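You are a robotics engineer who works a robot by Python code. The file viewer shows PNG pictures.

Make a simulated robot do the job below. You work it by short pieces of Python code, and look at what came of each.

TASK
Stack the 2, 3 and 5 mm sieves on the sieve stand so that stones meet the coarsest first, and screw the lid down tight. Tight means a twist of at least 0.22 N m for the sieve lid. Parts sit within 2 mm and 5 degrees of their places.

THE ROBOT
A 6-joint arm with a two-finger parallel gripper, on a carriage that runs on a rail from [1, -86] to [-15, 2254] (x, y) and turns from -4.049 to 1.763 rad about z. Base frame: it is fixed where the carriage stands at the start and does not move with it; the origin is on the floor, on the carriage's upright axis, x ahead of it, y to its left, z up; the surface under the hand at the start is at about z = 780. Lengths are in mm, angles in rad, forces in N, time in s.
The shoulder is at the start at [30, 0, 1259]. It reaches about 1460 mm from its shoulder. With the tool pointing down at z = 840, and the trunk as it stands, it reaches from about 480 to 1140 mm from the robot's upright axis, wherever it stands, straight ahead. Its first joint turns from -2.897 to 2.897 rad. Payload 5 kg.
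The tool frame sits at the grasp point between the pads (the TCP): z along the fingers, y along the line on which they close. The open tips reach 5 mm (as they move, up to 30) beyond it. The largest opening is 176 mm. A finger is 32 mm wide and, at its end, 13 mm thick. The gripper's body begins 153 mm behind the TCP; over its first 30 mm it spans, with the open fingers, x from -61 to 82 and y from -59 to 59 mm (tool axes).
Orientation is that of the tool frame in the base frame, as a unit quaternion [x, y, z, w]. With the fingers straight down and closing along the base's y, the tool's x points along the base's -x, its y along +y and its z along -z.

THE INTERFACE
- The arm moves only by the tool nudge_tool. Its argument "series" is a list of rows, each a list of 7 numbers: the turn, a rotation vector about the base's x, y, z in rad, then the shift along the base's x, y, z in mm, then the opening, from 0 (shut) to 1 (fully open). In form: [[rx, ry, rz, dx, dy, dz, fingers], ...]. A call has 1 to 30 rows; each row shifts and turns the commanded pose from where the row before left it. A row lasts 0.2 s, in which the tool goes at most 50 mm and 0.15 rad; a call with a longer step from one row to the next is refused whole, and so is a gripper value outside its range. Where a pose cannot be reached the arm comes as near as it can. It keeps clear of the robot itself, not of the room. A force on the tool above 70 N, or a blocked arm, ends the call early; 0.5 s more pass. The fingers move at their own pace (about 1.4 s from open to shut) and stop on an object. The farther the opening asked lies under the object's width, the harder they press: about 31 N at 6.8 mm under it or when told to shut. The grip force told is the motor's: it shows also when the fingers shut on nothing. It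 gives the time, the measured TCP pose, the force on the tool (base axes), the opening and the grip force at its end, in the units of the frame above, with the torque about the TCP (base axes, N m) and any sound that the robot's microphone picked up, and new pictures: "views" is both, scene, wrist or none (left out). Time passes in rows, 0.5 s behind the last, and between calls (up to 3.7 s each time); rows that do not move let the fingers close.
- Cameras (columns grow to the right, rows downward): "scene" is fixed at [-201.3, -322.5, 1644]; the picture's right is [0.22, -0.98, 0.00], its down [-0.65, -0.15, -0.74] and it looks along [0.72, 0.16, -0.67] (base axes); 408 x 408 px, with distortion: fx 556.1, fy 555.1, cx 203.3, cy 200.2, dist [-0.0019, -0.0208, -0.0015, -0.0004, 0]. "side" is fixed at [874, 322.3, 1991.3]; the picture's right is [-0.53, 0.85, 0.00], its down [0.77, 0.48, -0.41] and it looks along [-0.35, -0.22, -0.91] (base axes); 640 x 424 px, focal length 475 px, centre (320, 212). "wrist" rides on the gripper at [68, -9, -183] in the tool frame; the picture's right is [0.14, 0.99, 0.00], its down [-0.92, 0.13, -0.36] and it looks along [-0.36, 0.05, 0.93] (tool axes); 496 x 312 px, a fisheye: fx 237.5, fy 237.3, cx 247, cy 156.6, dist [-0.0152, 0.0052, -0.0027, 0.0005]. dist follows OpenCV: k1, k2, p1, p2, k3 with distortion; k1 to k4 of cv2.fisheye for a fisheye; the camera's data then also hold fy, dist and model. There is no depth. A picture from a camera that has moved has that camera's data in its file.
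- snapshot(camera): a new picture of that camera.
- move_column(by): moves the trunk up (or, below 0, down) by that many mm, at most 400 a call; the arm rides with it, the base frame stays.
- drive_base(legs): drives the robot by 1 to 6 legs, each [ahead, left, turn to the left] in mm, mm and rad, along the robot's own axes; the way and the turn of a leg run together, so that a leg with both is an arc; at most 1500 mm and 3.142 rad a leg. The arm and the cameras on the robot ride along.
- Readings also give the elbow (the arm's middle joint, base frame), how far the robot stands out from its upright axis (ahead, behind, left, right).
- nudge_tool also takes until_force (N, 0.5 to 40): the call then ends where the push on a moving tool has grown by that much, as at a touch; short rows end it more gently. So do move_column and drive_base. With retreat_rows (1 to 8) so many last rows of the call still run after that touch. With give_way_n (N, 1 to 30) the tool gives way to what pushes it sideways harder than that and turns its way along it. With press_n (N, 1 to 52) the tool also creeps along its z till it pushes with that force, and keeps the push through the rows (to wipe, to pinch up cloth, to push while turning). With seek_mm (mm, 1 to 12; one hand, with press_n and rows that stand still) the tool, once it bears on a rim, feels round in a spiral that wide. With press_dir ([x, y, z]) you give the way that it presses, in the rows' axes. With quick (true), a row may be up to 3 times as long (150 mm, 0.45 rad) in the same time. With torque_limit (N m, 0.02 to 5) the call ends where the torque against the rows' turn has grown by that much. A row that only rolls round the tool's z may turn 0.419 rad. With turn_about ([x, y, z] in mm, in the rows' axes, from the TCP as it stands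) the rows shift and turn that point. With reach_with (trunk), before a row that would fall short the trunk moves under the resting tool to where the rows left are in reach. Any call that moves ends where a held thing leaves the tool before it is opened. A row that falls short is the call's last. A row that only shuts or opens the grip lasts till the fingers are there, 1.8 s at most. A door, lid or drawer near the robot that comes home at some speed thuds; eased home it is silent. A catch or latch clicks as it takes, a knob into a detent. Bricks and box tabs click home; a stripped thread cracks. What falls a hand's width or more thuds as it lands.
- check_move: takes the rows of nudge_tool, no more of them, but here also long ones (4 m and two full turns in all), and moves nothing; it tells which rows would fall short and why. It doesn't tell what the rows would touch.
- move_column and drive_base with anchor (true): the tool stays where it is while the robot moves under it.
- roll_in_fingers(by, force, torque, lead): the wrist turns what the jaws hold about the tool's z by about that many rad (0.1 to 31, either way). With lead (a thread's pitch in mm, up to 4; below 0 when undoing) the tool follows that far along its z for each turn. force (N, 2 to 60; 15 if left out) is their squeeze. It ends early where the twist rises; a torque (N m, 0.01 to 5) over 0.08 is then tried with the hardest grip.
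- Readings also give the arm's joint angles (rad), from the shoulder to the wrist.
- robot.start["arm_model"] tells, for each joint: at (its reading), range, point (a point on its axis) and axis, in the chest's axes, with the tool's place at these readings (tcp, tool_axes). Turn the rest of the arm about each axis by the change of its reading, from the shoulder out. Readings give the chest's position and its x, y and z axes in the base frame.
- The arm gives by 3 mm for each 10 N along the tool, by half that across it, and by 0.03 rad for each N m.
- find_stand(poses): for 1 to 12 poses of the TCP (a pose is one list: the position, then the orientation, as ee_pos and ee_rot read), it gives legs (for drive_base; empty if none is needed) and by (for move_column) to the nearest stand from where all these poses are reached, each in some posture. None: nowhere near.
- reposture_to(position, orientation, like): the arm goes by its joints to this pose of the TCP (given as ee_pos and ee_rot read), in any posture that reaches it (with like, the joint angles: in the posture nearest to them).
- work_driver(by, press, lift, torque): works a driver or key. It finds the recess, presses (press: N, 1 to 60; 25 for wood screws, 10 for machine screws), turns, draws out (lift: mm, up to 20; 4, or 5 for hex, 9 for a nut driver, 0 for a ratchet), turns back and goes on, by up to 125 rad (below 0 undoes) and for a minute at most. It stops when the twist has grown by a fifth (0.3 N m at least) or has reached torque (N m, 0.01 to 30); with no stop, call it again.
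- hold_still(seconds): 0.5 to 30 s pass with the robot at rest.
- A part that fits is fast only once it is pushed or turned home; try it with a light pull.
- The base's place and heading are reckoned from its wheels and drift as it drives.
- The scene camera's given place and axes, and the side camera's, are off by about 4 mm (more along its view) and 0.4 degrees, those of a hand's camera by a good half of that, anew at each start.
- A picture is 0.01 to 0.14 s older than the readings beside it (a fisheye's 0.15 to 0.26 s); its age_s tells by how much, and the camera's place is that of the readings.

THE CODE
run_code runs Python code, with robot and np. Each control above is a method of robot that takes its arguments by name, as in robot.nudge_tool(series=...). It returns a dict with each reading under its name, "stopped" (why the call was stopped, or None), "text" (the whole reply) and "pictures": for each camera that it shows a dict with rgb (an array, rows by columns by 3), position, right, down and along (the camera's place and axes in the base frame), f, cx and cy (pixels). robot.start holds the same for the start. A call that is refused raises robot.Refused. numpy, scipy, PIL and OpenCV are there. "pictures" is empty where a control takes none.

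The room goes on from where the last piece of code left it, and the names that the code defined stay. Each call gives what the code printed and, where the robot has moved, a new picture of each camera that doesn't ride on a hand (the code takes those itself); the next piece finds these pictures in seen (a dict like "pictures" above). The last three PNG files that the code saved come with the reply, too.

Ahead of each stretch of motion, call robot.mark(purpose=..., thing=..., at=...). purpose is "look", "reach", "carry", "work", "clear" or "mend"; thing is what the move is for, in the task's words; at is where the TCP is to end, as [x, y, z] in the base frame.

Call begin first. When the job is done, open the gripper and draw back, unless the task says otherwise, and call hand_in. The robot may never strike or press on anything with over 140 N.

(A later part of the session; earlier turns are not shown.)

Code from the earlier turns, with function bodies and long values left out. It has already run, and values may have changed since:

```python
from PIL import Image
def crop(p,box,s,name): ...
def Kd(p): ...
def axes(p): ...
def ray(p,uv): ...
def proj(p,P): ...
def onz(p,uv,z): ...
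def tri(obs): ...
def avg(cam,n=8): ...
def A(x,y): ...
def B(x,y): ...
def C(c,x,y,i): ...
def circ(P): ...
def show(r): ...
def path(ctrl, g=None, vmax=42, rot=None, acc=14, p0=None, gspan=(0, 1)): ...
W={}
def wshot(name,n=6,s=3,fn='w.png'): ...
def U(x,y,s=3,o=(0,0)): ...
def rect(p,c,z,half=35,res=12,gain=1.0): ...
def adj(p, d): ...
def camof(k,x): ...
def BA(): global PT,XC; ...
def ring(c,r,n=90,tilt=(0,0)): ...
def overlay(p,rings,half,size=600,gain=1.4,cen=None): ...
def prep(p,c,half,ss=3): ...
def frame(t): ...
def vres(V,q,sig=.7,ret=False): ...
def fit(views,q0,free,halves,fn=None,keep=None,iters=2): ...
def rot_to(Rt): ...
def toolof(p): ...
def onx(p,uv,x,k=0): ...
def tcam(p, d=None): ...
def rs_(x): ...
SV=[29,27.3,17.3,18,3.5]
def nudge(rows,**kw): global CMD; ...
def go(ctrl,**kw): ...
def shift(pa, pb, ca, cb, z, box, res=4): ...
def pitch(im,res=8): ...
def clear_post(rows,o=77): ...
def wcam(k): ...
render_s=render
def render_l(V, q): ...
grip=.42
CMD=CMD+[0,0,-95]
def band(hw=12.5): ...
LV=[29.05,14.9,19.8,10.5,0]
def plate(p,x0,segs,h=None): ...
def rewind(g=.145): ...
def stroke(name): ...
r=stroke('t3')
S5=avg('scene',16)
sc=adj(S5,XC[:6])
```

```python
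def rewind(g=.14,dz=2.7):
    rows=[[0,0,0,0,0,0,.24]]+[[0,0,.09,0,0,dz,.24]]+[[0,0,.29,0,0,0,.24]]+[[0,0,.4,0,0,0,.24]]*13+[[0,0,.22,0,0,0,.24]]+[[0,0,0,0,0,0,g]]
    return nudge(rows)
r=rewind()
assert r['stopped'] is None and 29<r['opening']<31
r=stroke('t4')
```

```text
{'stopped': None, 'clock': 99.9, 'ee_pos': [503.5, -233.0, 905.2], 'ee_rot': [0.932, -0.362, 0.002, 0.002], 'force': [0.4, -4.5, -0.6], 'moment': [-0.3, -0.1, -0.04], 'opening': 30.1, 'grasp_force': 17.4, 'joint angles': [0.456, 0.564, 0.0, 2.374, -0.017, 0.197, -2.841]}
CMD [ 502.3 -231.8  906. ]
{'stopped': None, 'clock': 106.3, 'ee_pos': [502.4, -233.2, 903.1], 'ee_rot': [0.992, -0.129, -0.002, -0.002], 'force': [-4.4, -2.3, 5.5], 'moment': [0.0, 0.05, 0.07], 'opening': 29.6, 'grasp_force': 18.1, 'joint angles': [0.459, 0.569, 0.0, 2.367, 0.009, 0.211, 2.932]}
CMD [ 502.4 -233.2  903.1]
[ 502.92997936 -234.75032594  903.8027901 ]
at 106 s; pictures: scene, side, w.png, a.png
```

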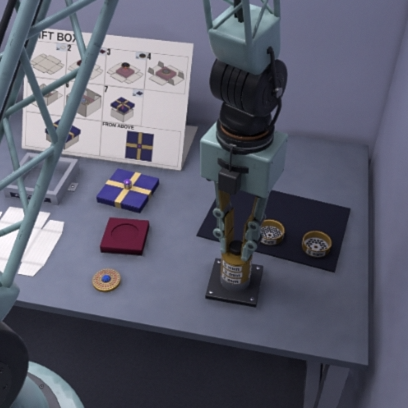

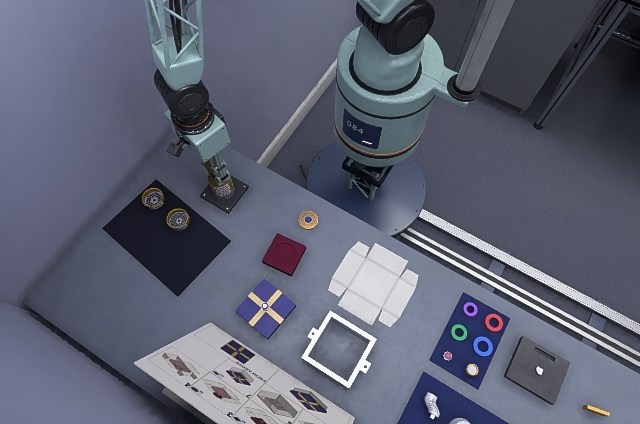

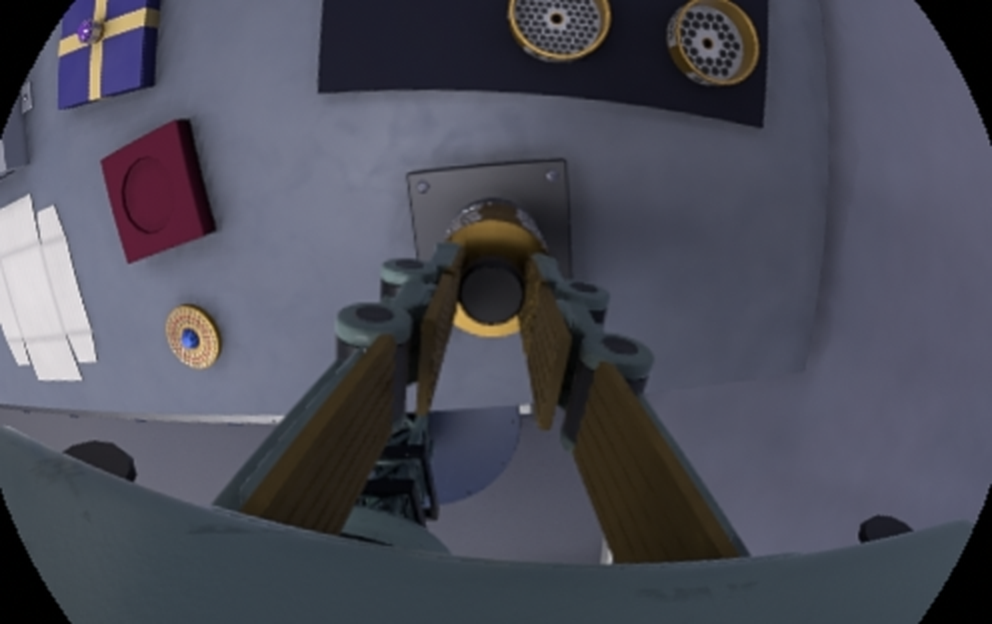

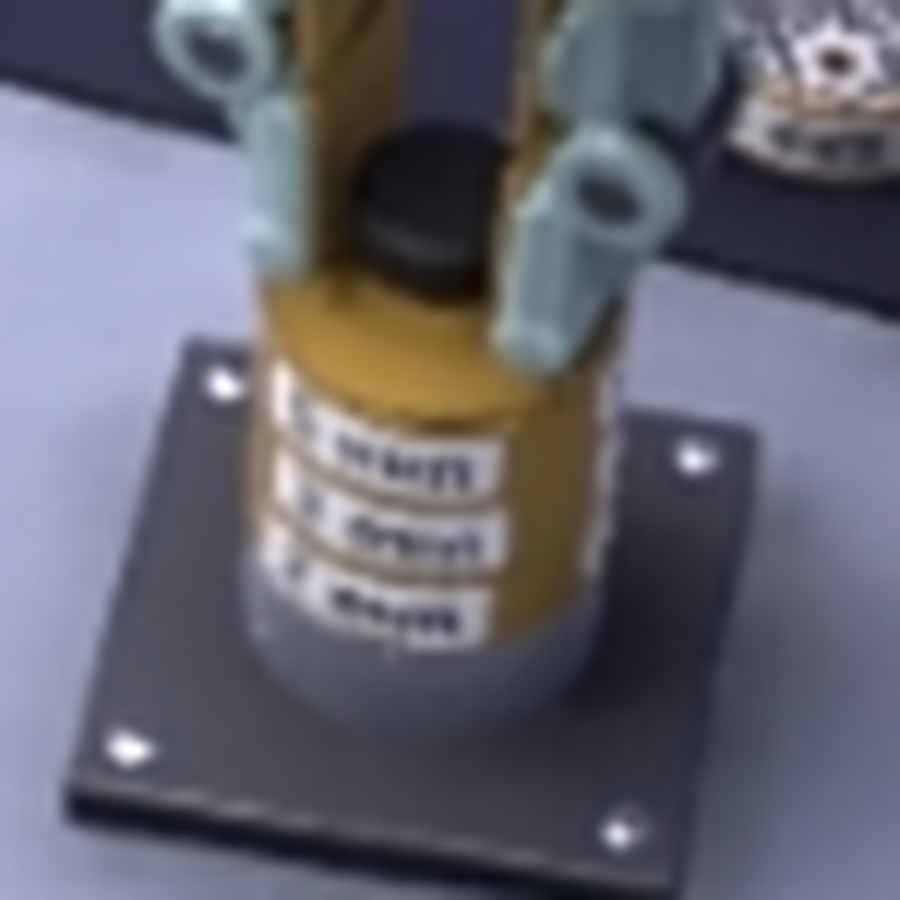

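```python
r=nudge([[0,0,0,0,0,0,.24],[0,0,.09,-.5,-.35,1.3,.24],[0,0,.29,0,0,0,.24]]+[[0,0,.4,0,0,0,.24]]*7+[[0,0,.22,0,0,0,.24],[0,0,0,0,0,0,.08]])
assert r['stopped'] is None and 28.5<r['opening']<31
r=nudge([[0,0,-.09,0,0,0,grip]]*30,press_n=3,torque_limit=.27)
p=wshot('t5',s=2)
S5=avg('scene',10);crop(np.clip(S5['f32']*1.6,0,255).astype(np.uint8),(200,230,275,305),12,'a.png')
```

```text
{'stopped': None, 'clock': 110.5, 'ee_pos': [502.6, -233.1, 903.2], 'ee_rot': [-0.001, 1.0, 0.002, -0.001], 'force': [0.7, 1.9, 0.3], 'moment': [-0.01, -0.04, 0.02], 'opening': 29.6, 'grasp_force': 30.8, 'joint angles': [0.459, 0.569, 0.0, 2.368, 0.007, 0.208, -0.468]}
CMD [ 501.9 -233.6  904.4]
{'stopped': 'stopped in row 25: the torque grew by the amount asked; the commanded pose is now the measured one', 'clock': 116.1, 'ee_pos': [501.9, -233.3, 902.8], 'ee_rot': [0.88, 0.475, 0.0, 0.001], 'force': [0.1, 0.6, 0.2], 'moment': [0.01, 0.01, -0.28], 'opening': 29.6, 'grasp_force': 30.9, 'joint angles': [0.459, 0.567, 0.0, 2.374, -0.003, 0.199, 1.698]}
   stopped in row 25: the torque grew by the amount asked; the commanded pose is now the measured one
CMD [ 501.9 -233.3  902.8]
at 116 s; pictures: scene, side, w.png, a.png
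```

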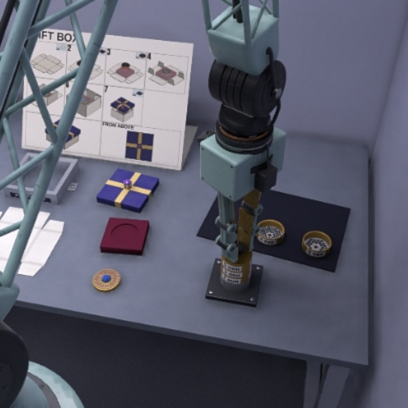

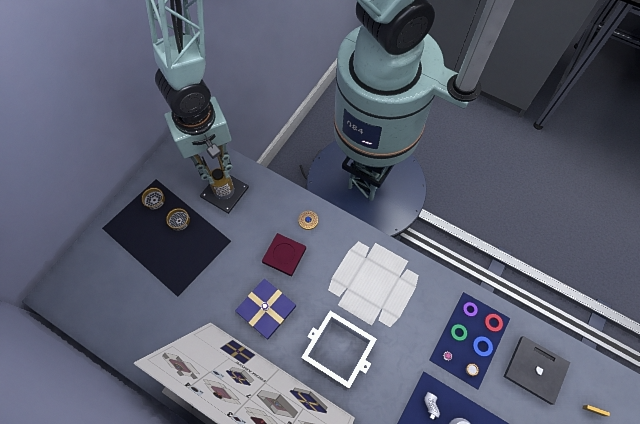

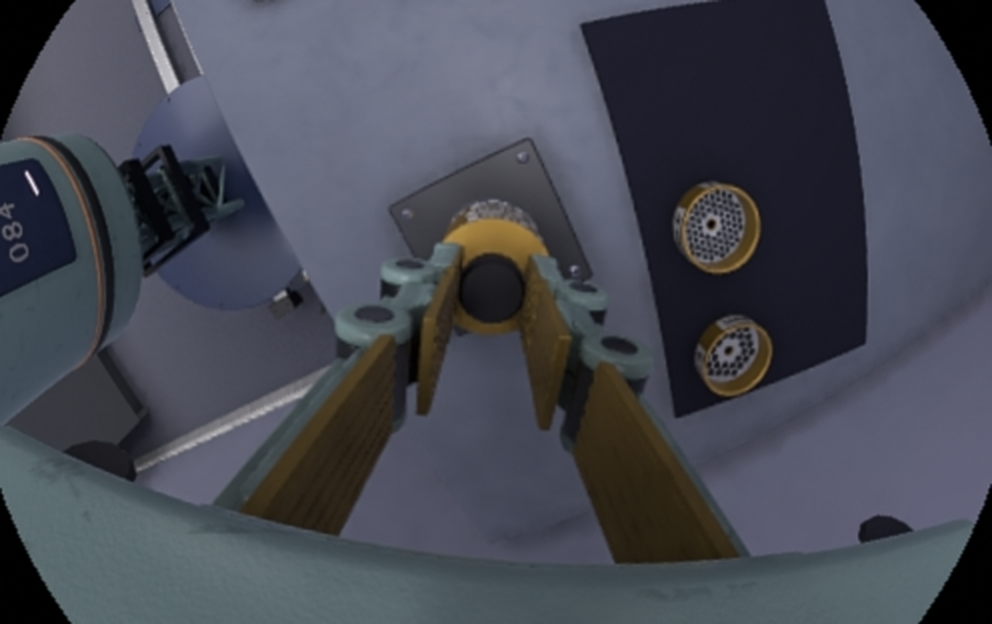

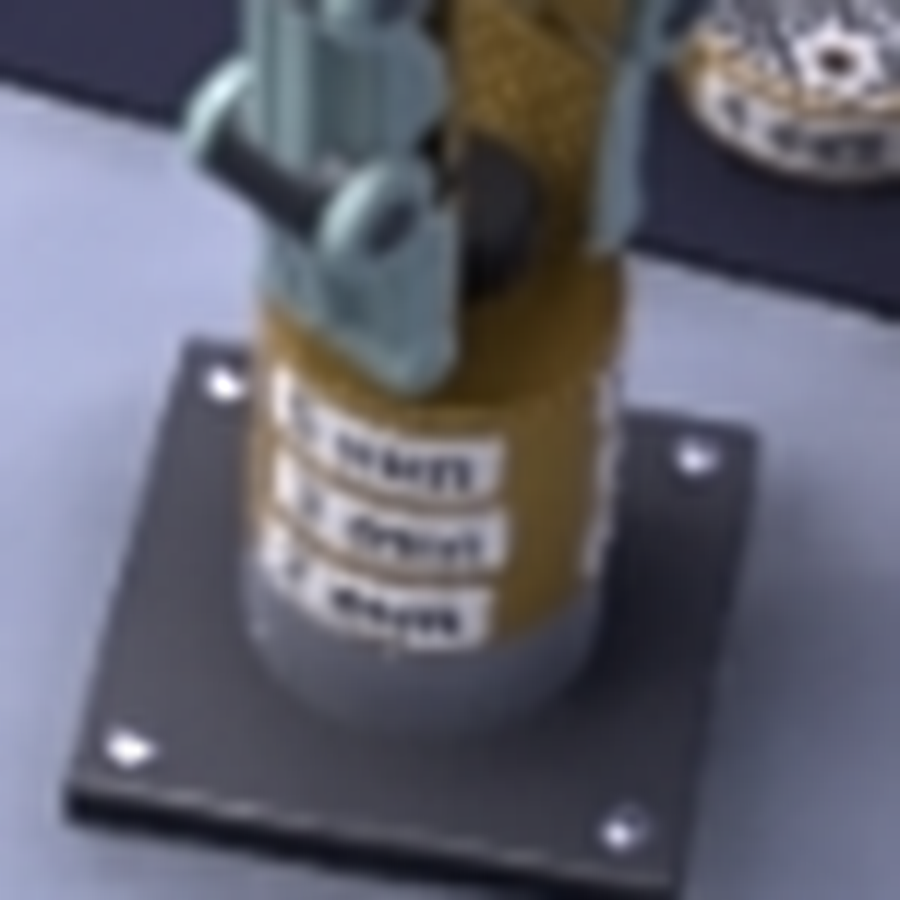

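```python
r=nudge([[0,0,-.012,0,0,0,grip]]*3+[[0,0,0,0,0,0,grip]]*2)
```

```text
{'stopped': None, 'clock': 117.2, 'ee_pos': [501.9, -233.3, 902.8], 'ee_rot': [0.885, 0.465, -0.001, 0.0], 'force': [0.9, -0.1, 0.2], 'moment': [0.1, -0.04, 0.31], 'opening': 29.6, 'grasp_force': 30.6, 'joint angles': [0.459, 0.567, 0.0, 2.374, -0.003, 0.199, 1.721]}
   mean force: [0.17, -0.15, -0.05]
CMD [ 501.9 -233.3  902.8]
at 117 s; pictures: scene, side
```

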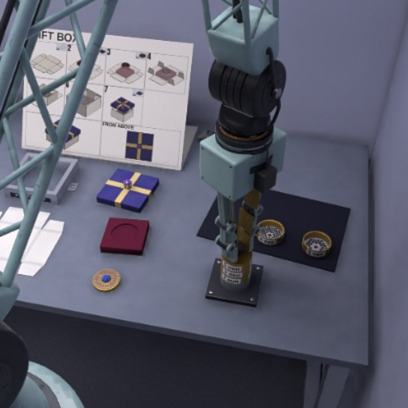

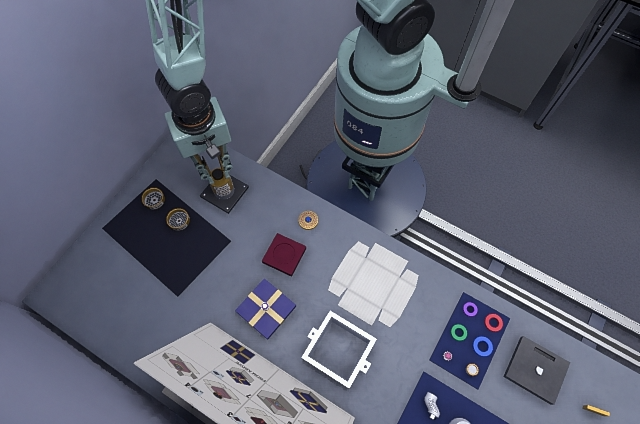

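```python
T=CMD+[0,0,130]
robot.mark(purpose='clear',thing='sieve lid',at=list(T))
grip=.3
rows=[[0,0,0,0,0,0,.3]]+go([T],g=.6,vmax=30,acc=8)
r=nudge(rows)
p=wshot('end',s=2)
S6=avg('scene',12);D6=avg('side',12);sc=adj(S6,XC[:6]);sd_=adj(D6,XC[6:12])
rg=[ring([501.2,-233.2,z],29,40) for z in (850.3,871,832.3,814.3)]
Image.fromarray(np.hstack([overlay(sc,rg,36,640,1.5),overlay(sd_,rg,30,640,1.5)])).save('a.png')
q=fit([sc,sd_],[501.2,-233.2,891,0,0]+LV,[0,1,2,3,4],[26,20])
for c in ([642.1,-283,807.4],[629,-382,807.4]):
    render=render_s;fit([camof('side',XC)],c+[0,0]+SV,[0,1],[20]);fit([sd_],c+[0,0]+SV,[0,1],[20])
```

```text
{'stopped': None, 'clock': 120.2, 'ee_pos': [501.4, -232.7, 1034.2], 'ee_rot': [0.888, 0.46, 0.001, 0.002], 'force': [-0.2, 0.0, 0.5], 'moment': [-0.01, -0.02, 0.01], 'opening': 105.6, 'grasp_force': 0.1, 'joint angles': [0.457, 0.347, 0.0, 2.302, -0.002, 0.49, 1.73]}
CMD [ 501.9 -233.3 1032.8]
[ 500.58  -233.07   890.728    0.001   -0.039   29.05    14.9     19.8     10.5      0.   ] rms 9.38 sd [0.316 0.282 0.369 0.017 0.014]
[ 641.985 -283.022  807.4      0.       0.      29.      27.3     17.3     18.       3.5  ] rms 19.3 sd [0.386 0.39 ]
[ 642.02 -283.02  807.4     0.      0.     29.     27.3    17.3    18.      3.5 ] rms 18.9 sd [0.385 0.405]
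[ 629.01  -382.107  807.4      0.       0.      29.      27.3     17.3     18.       3.5  ] rms 21.68 sd [0.66  0.569]
[ 629.05  -382.133  807.4      0.       0.      29.      27.3     17.3     18.       3.5  ] rms 19.19 sd [0.592 0.506]
at 120 s; pictures: scene, side, w.png, a.png
```

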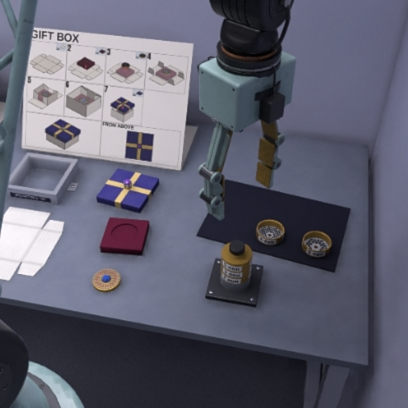

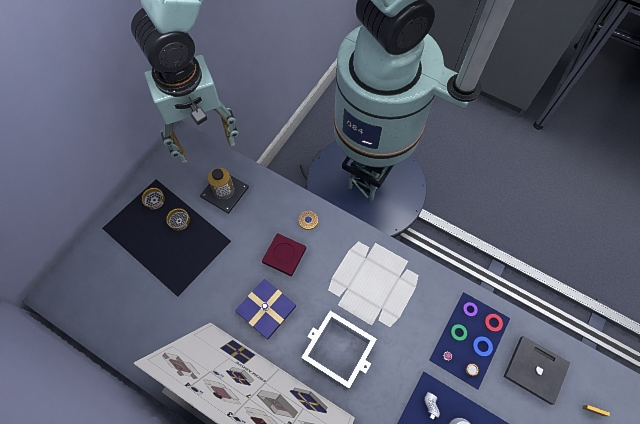

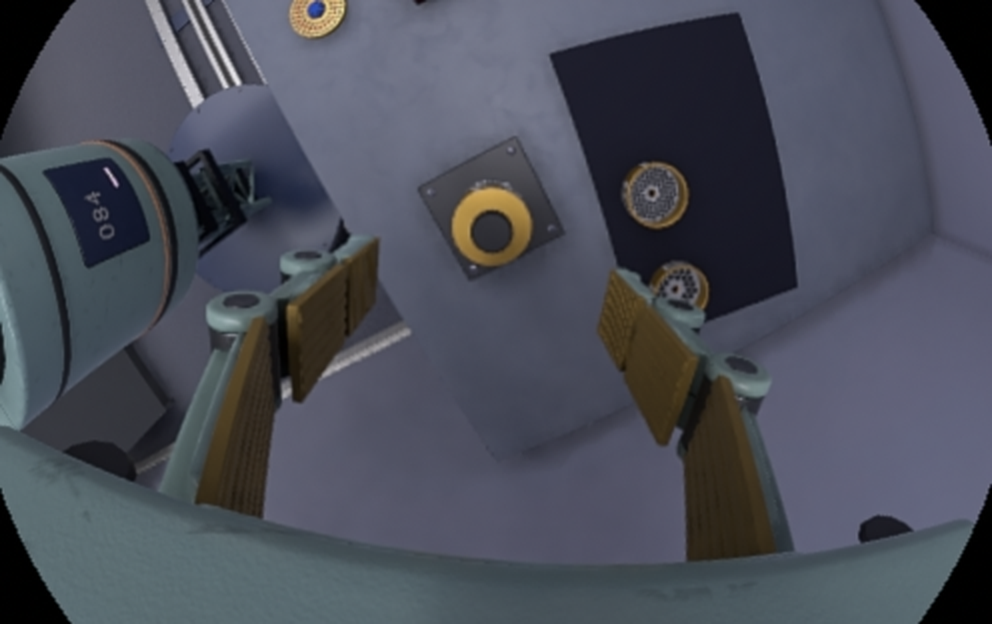

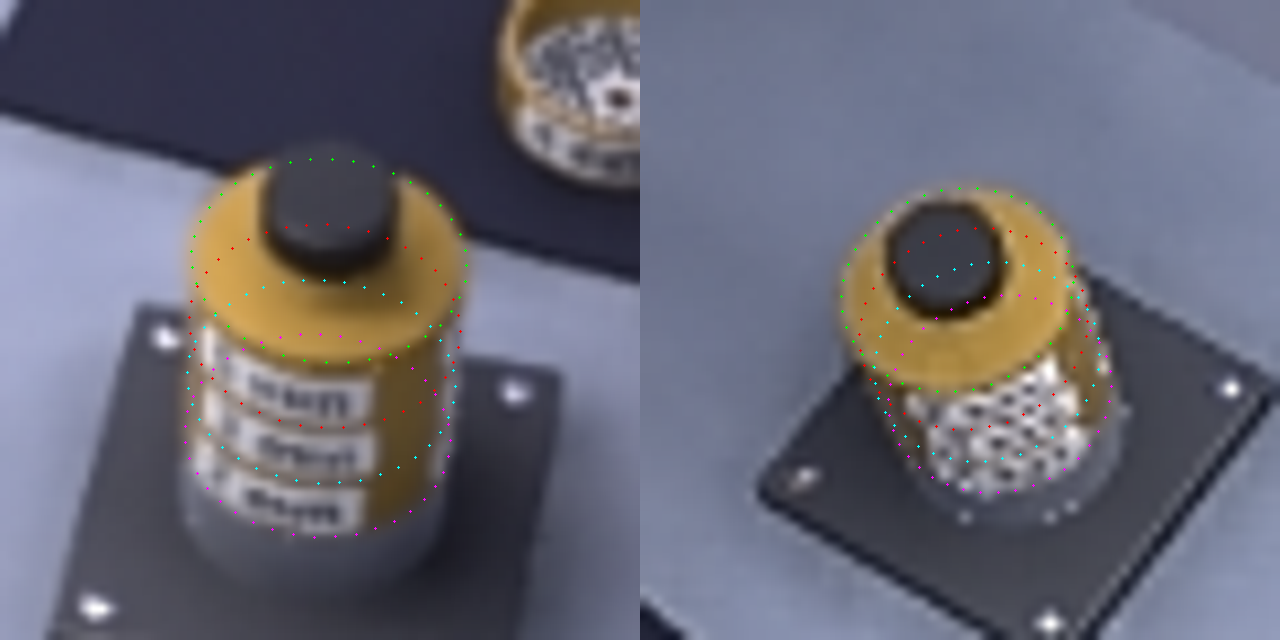

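Request:
hand_in()

```text
Handed in.
```

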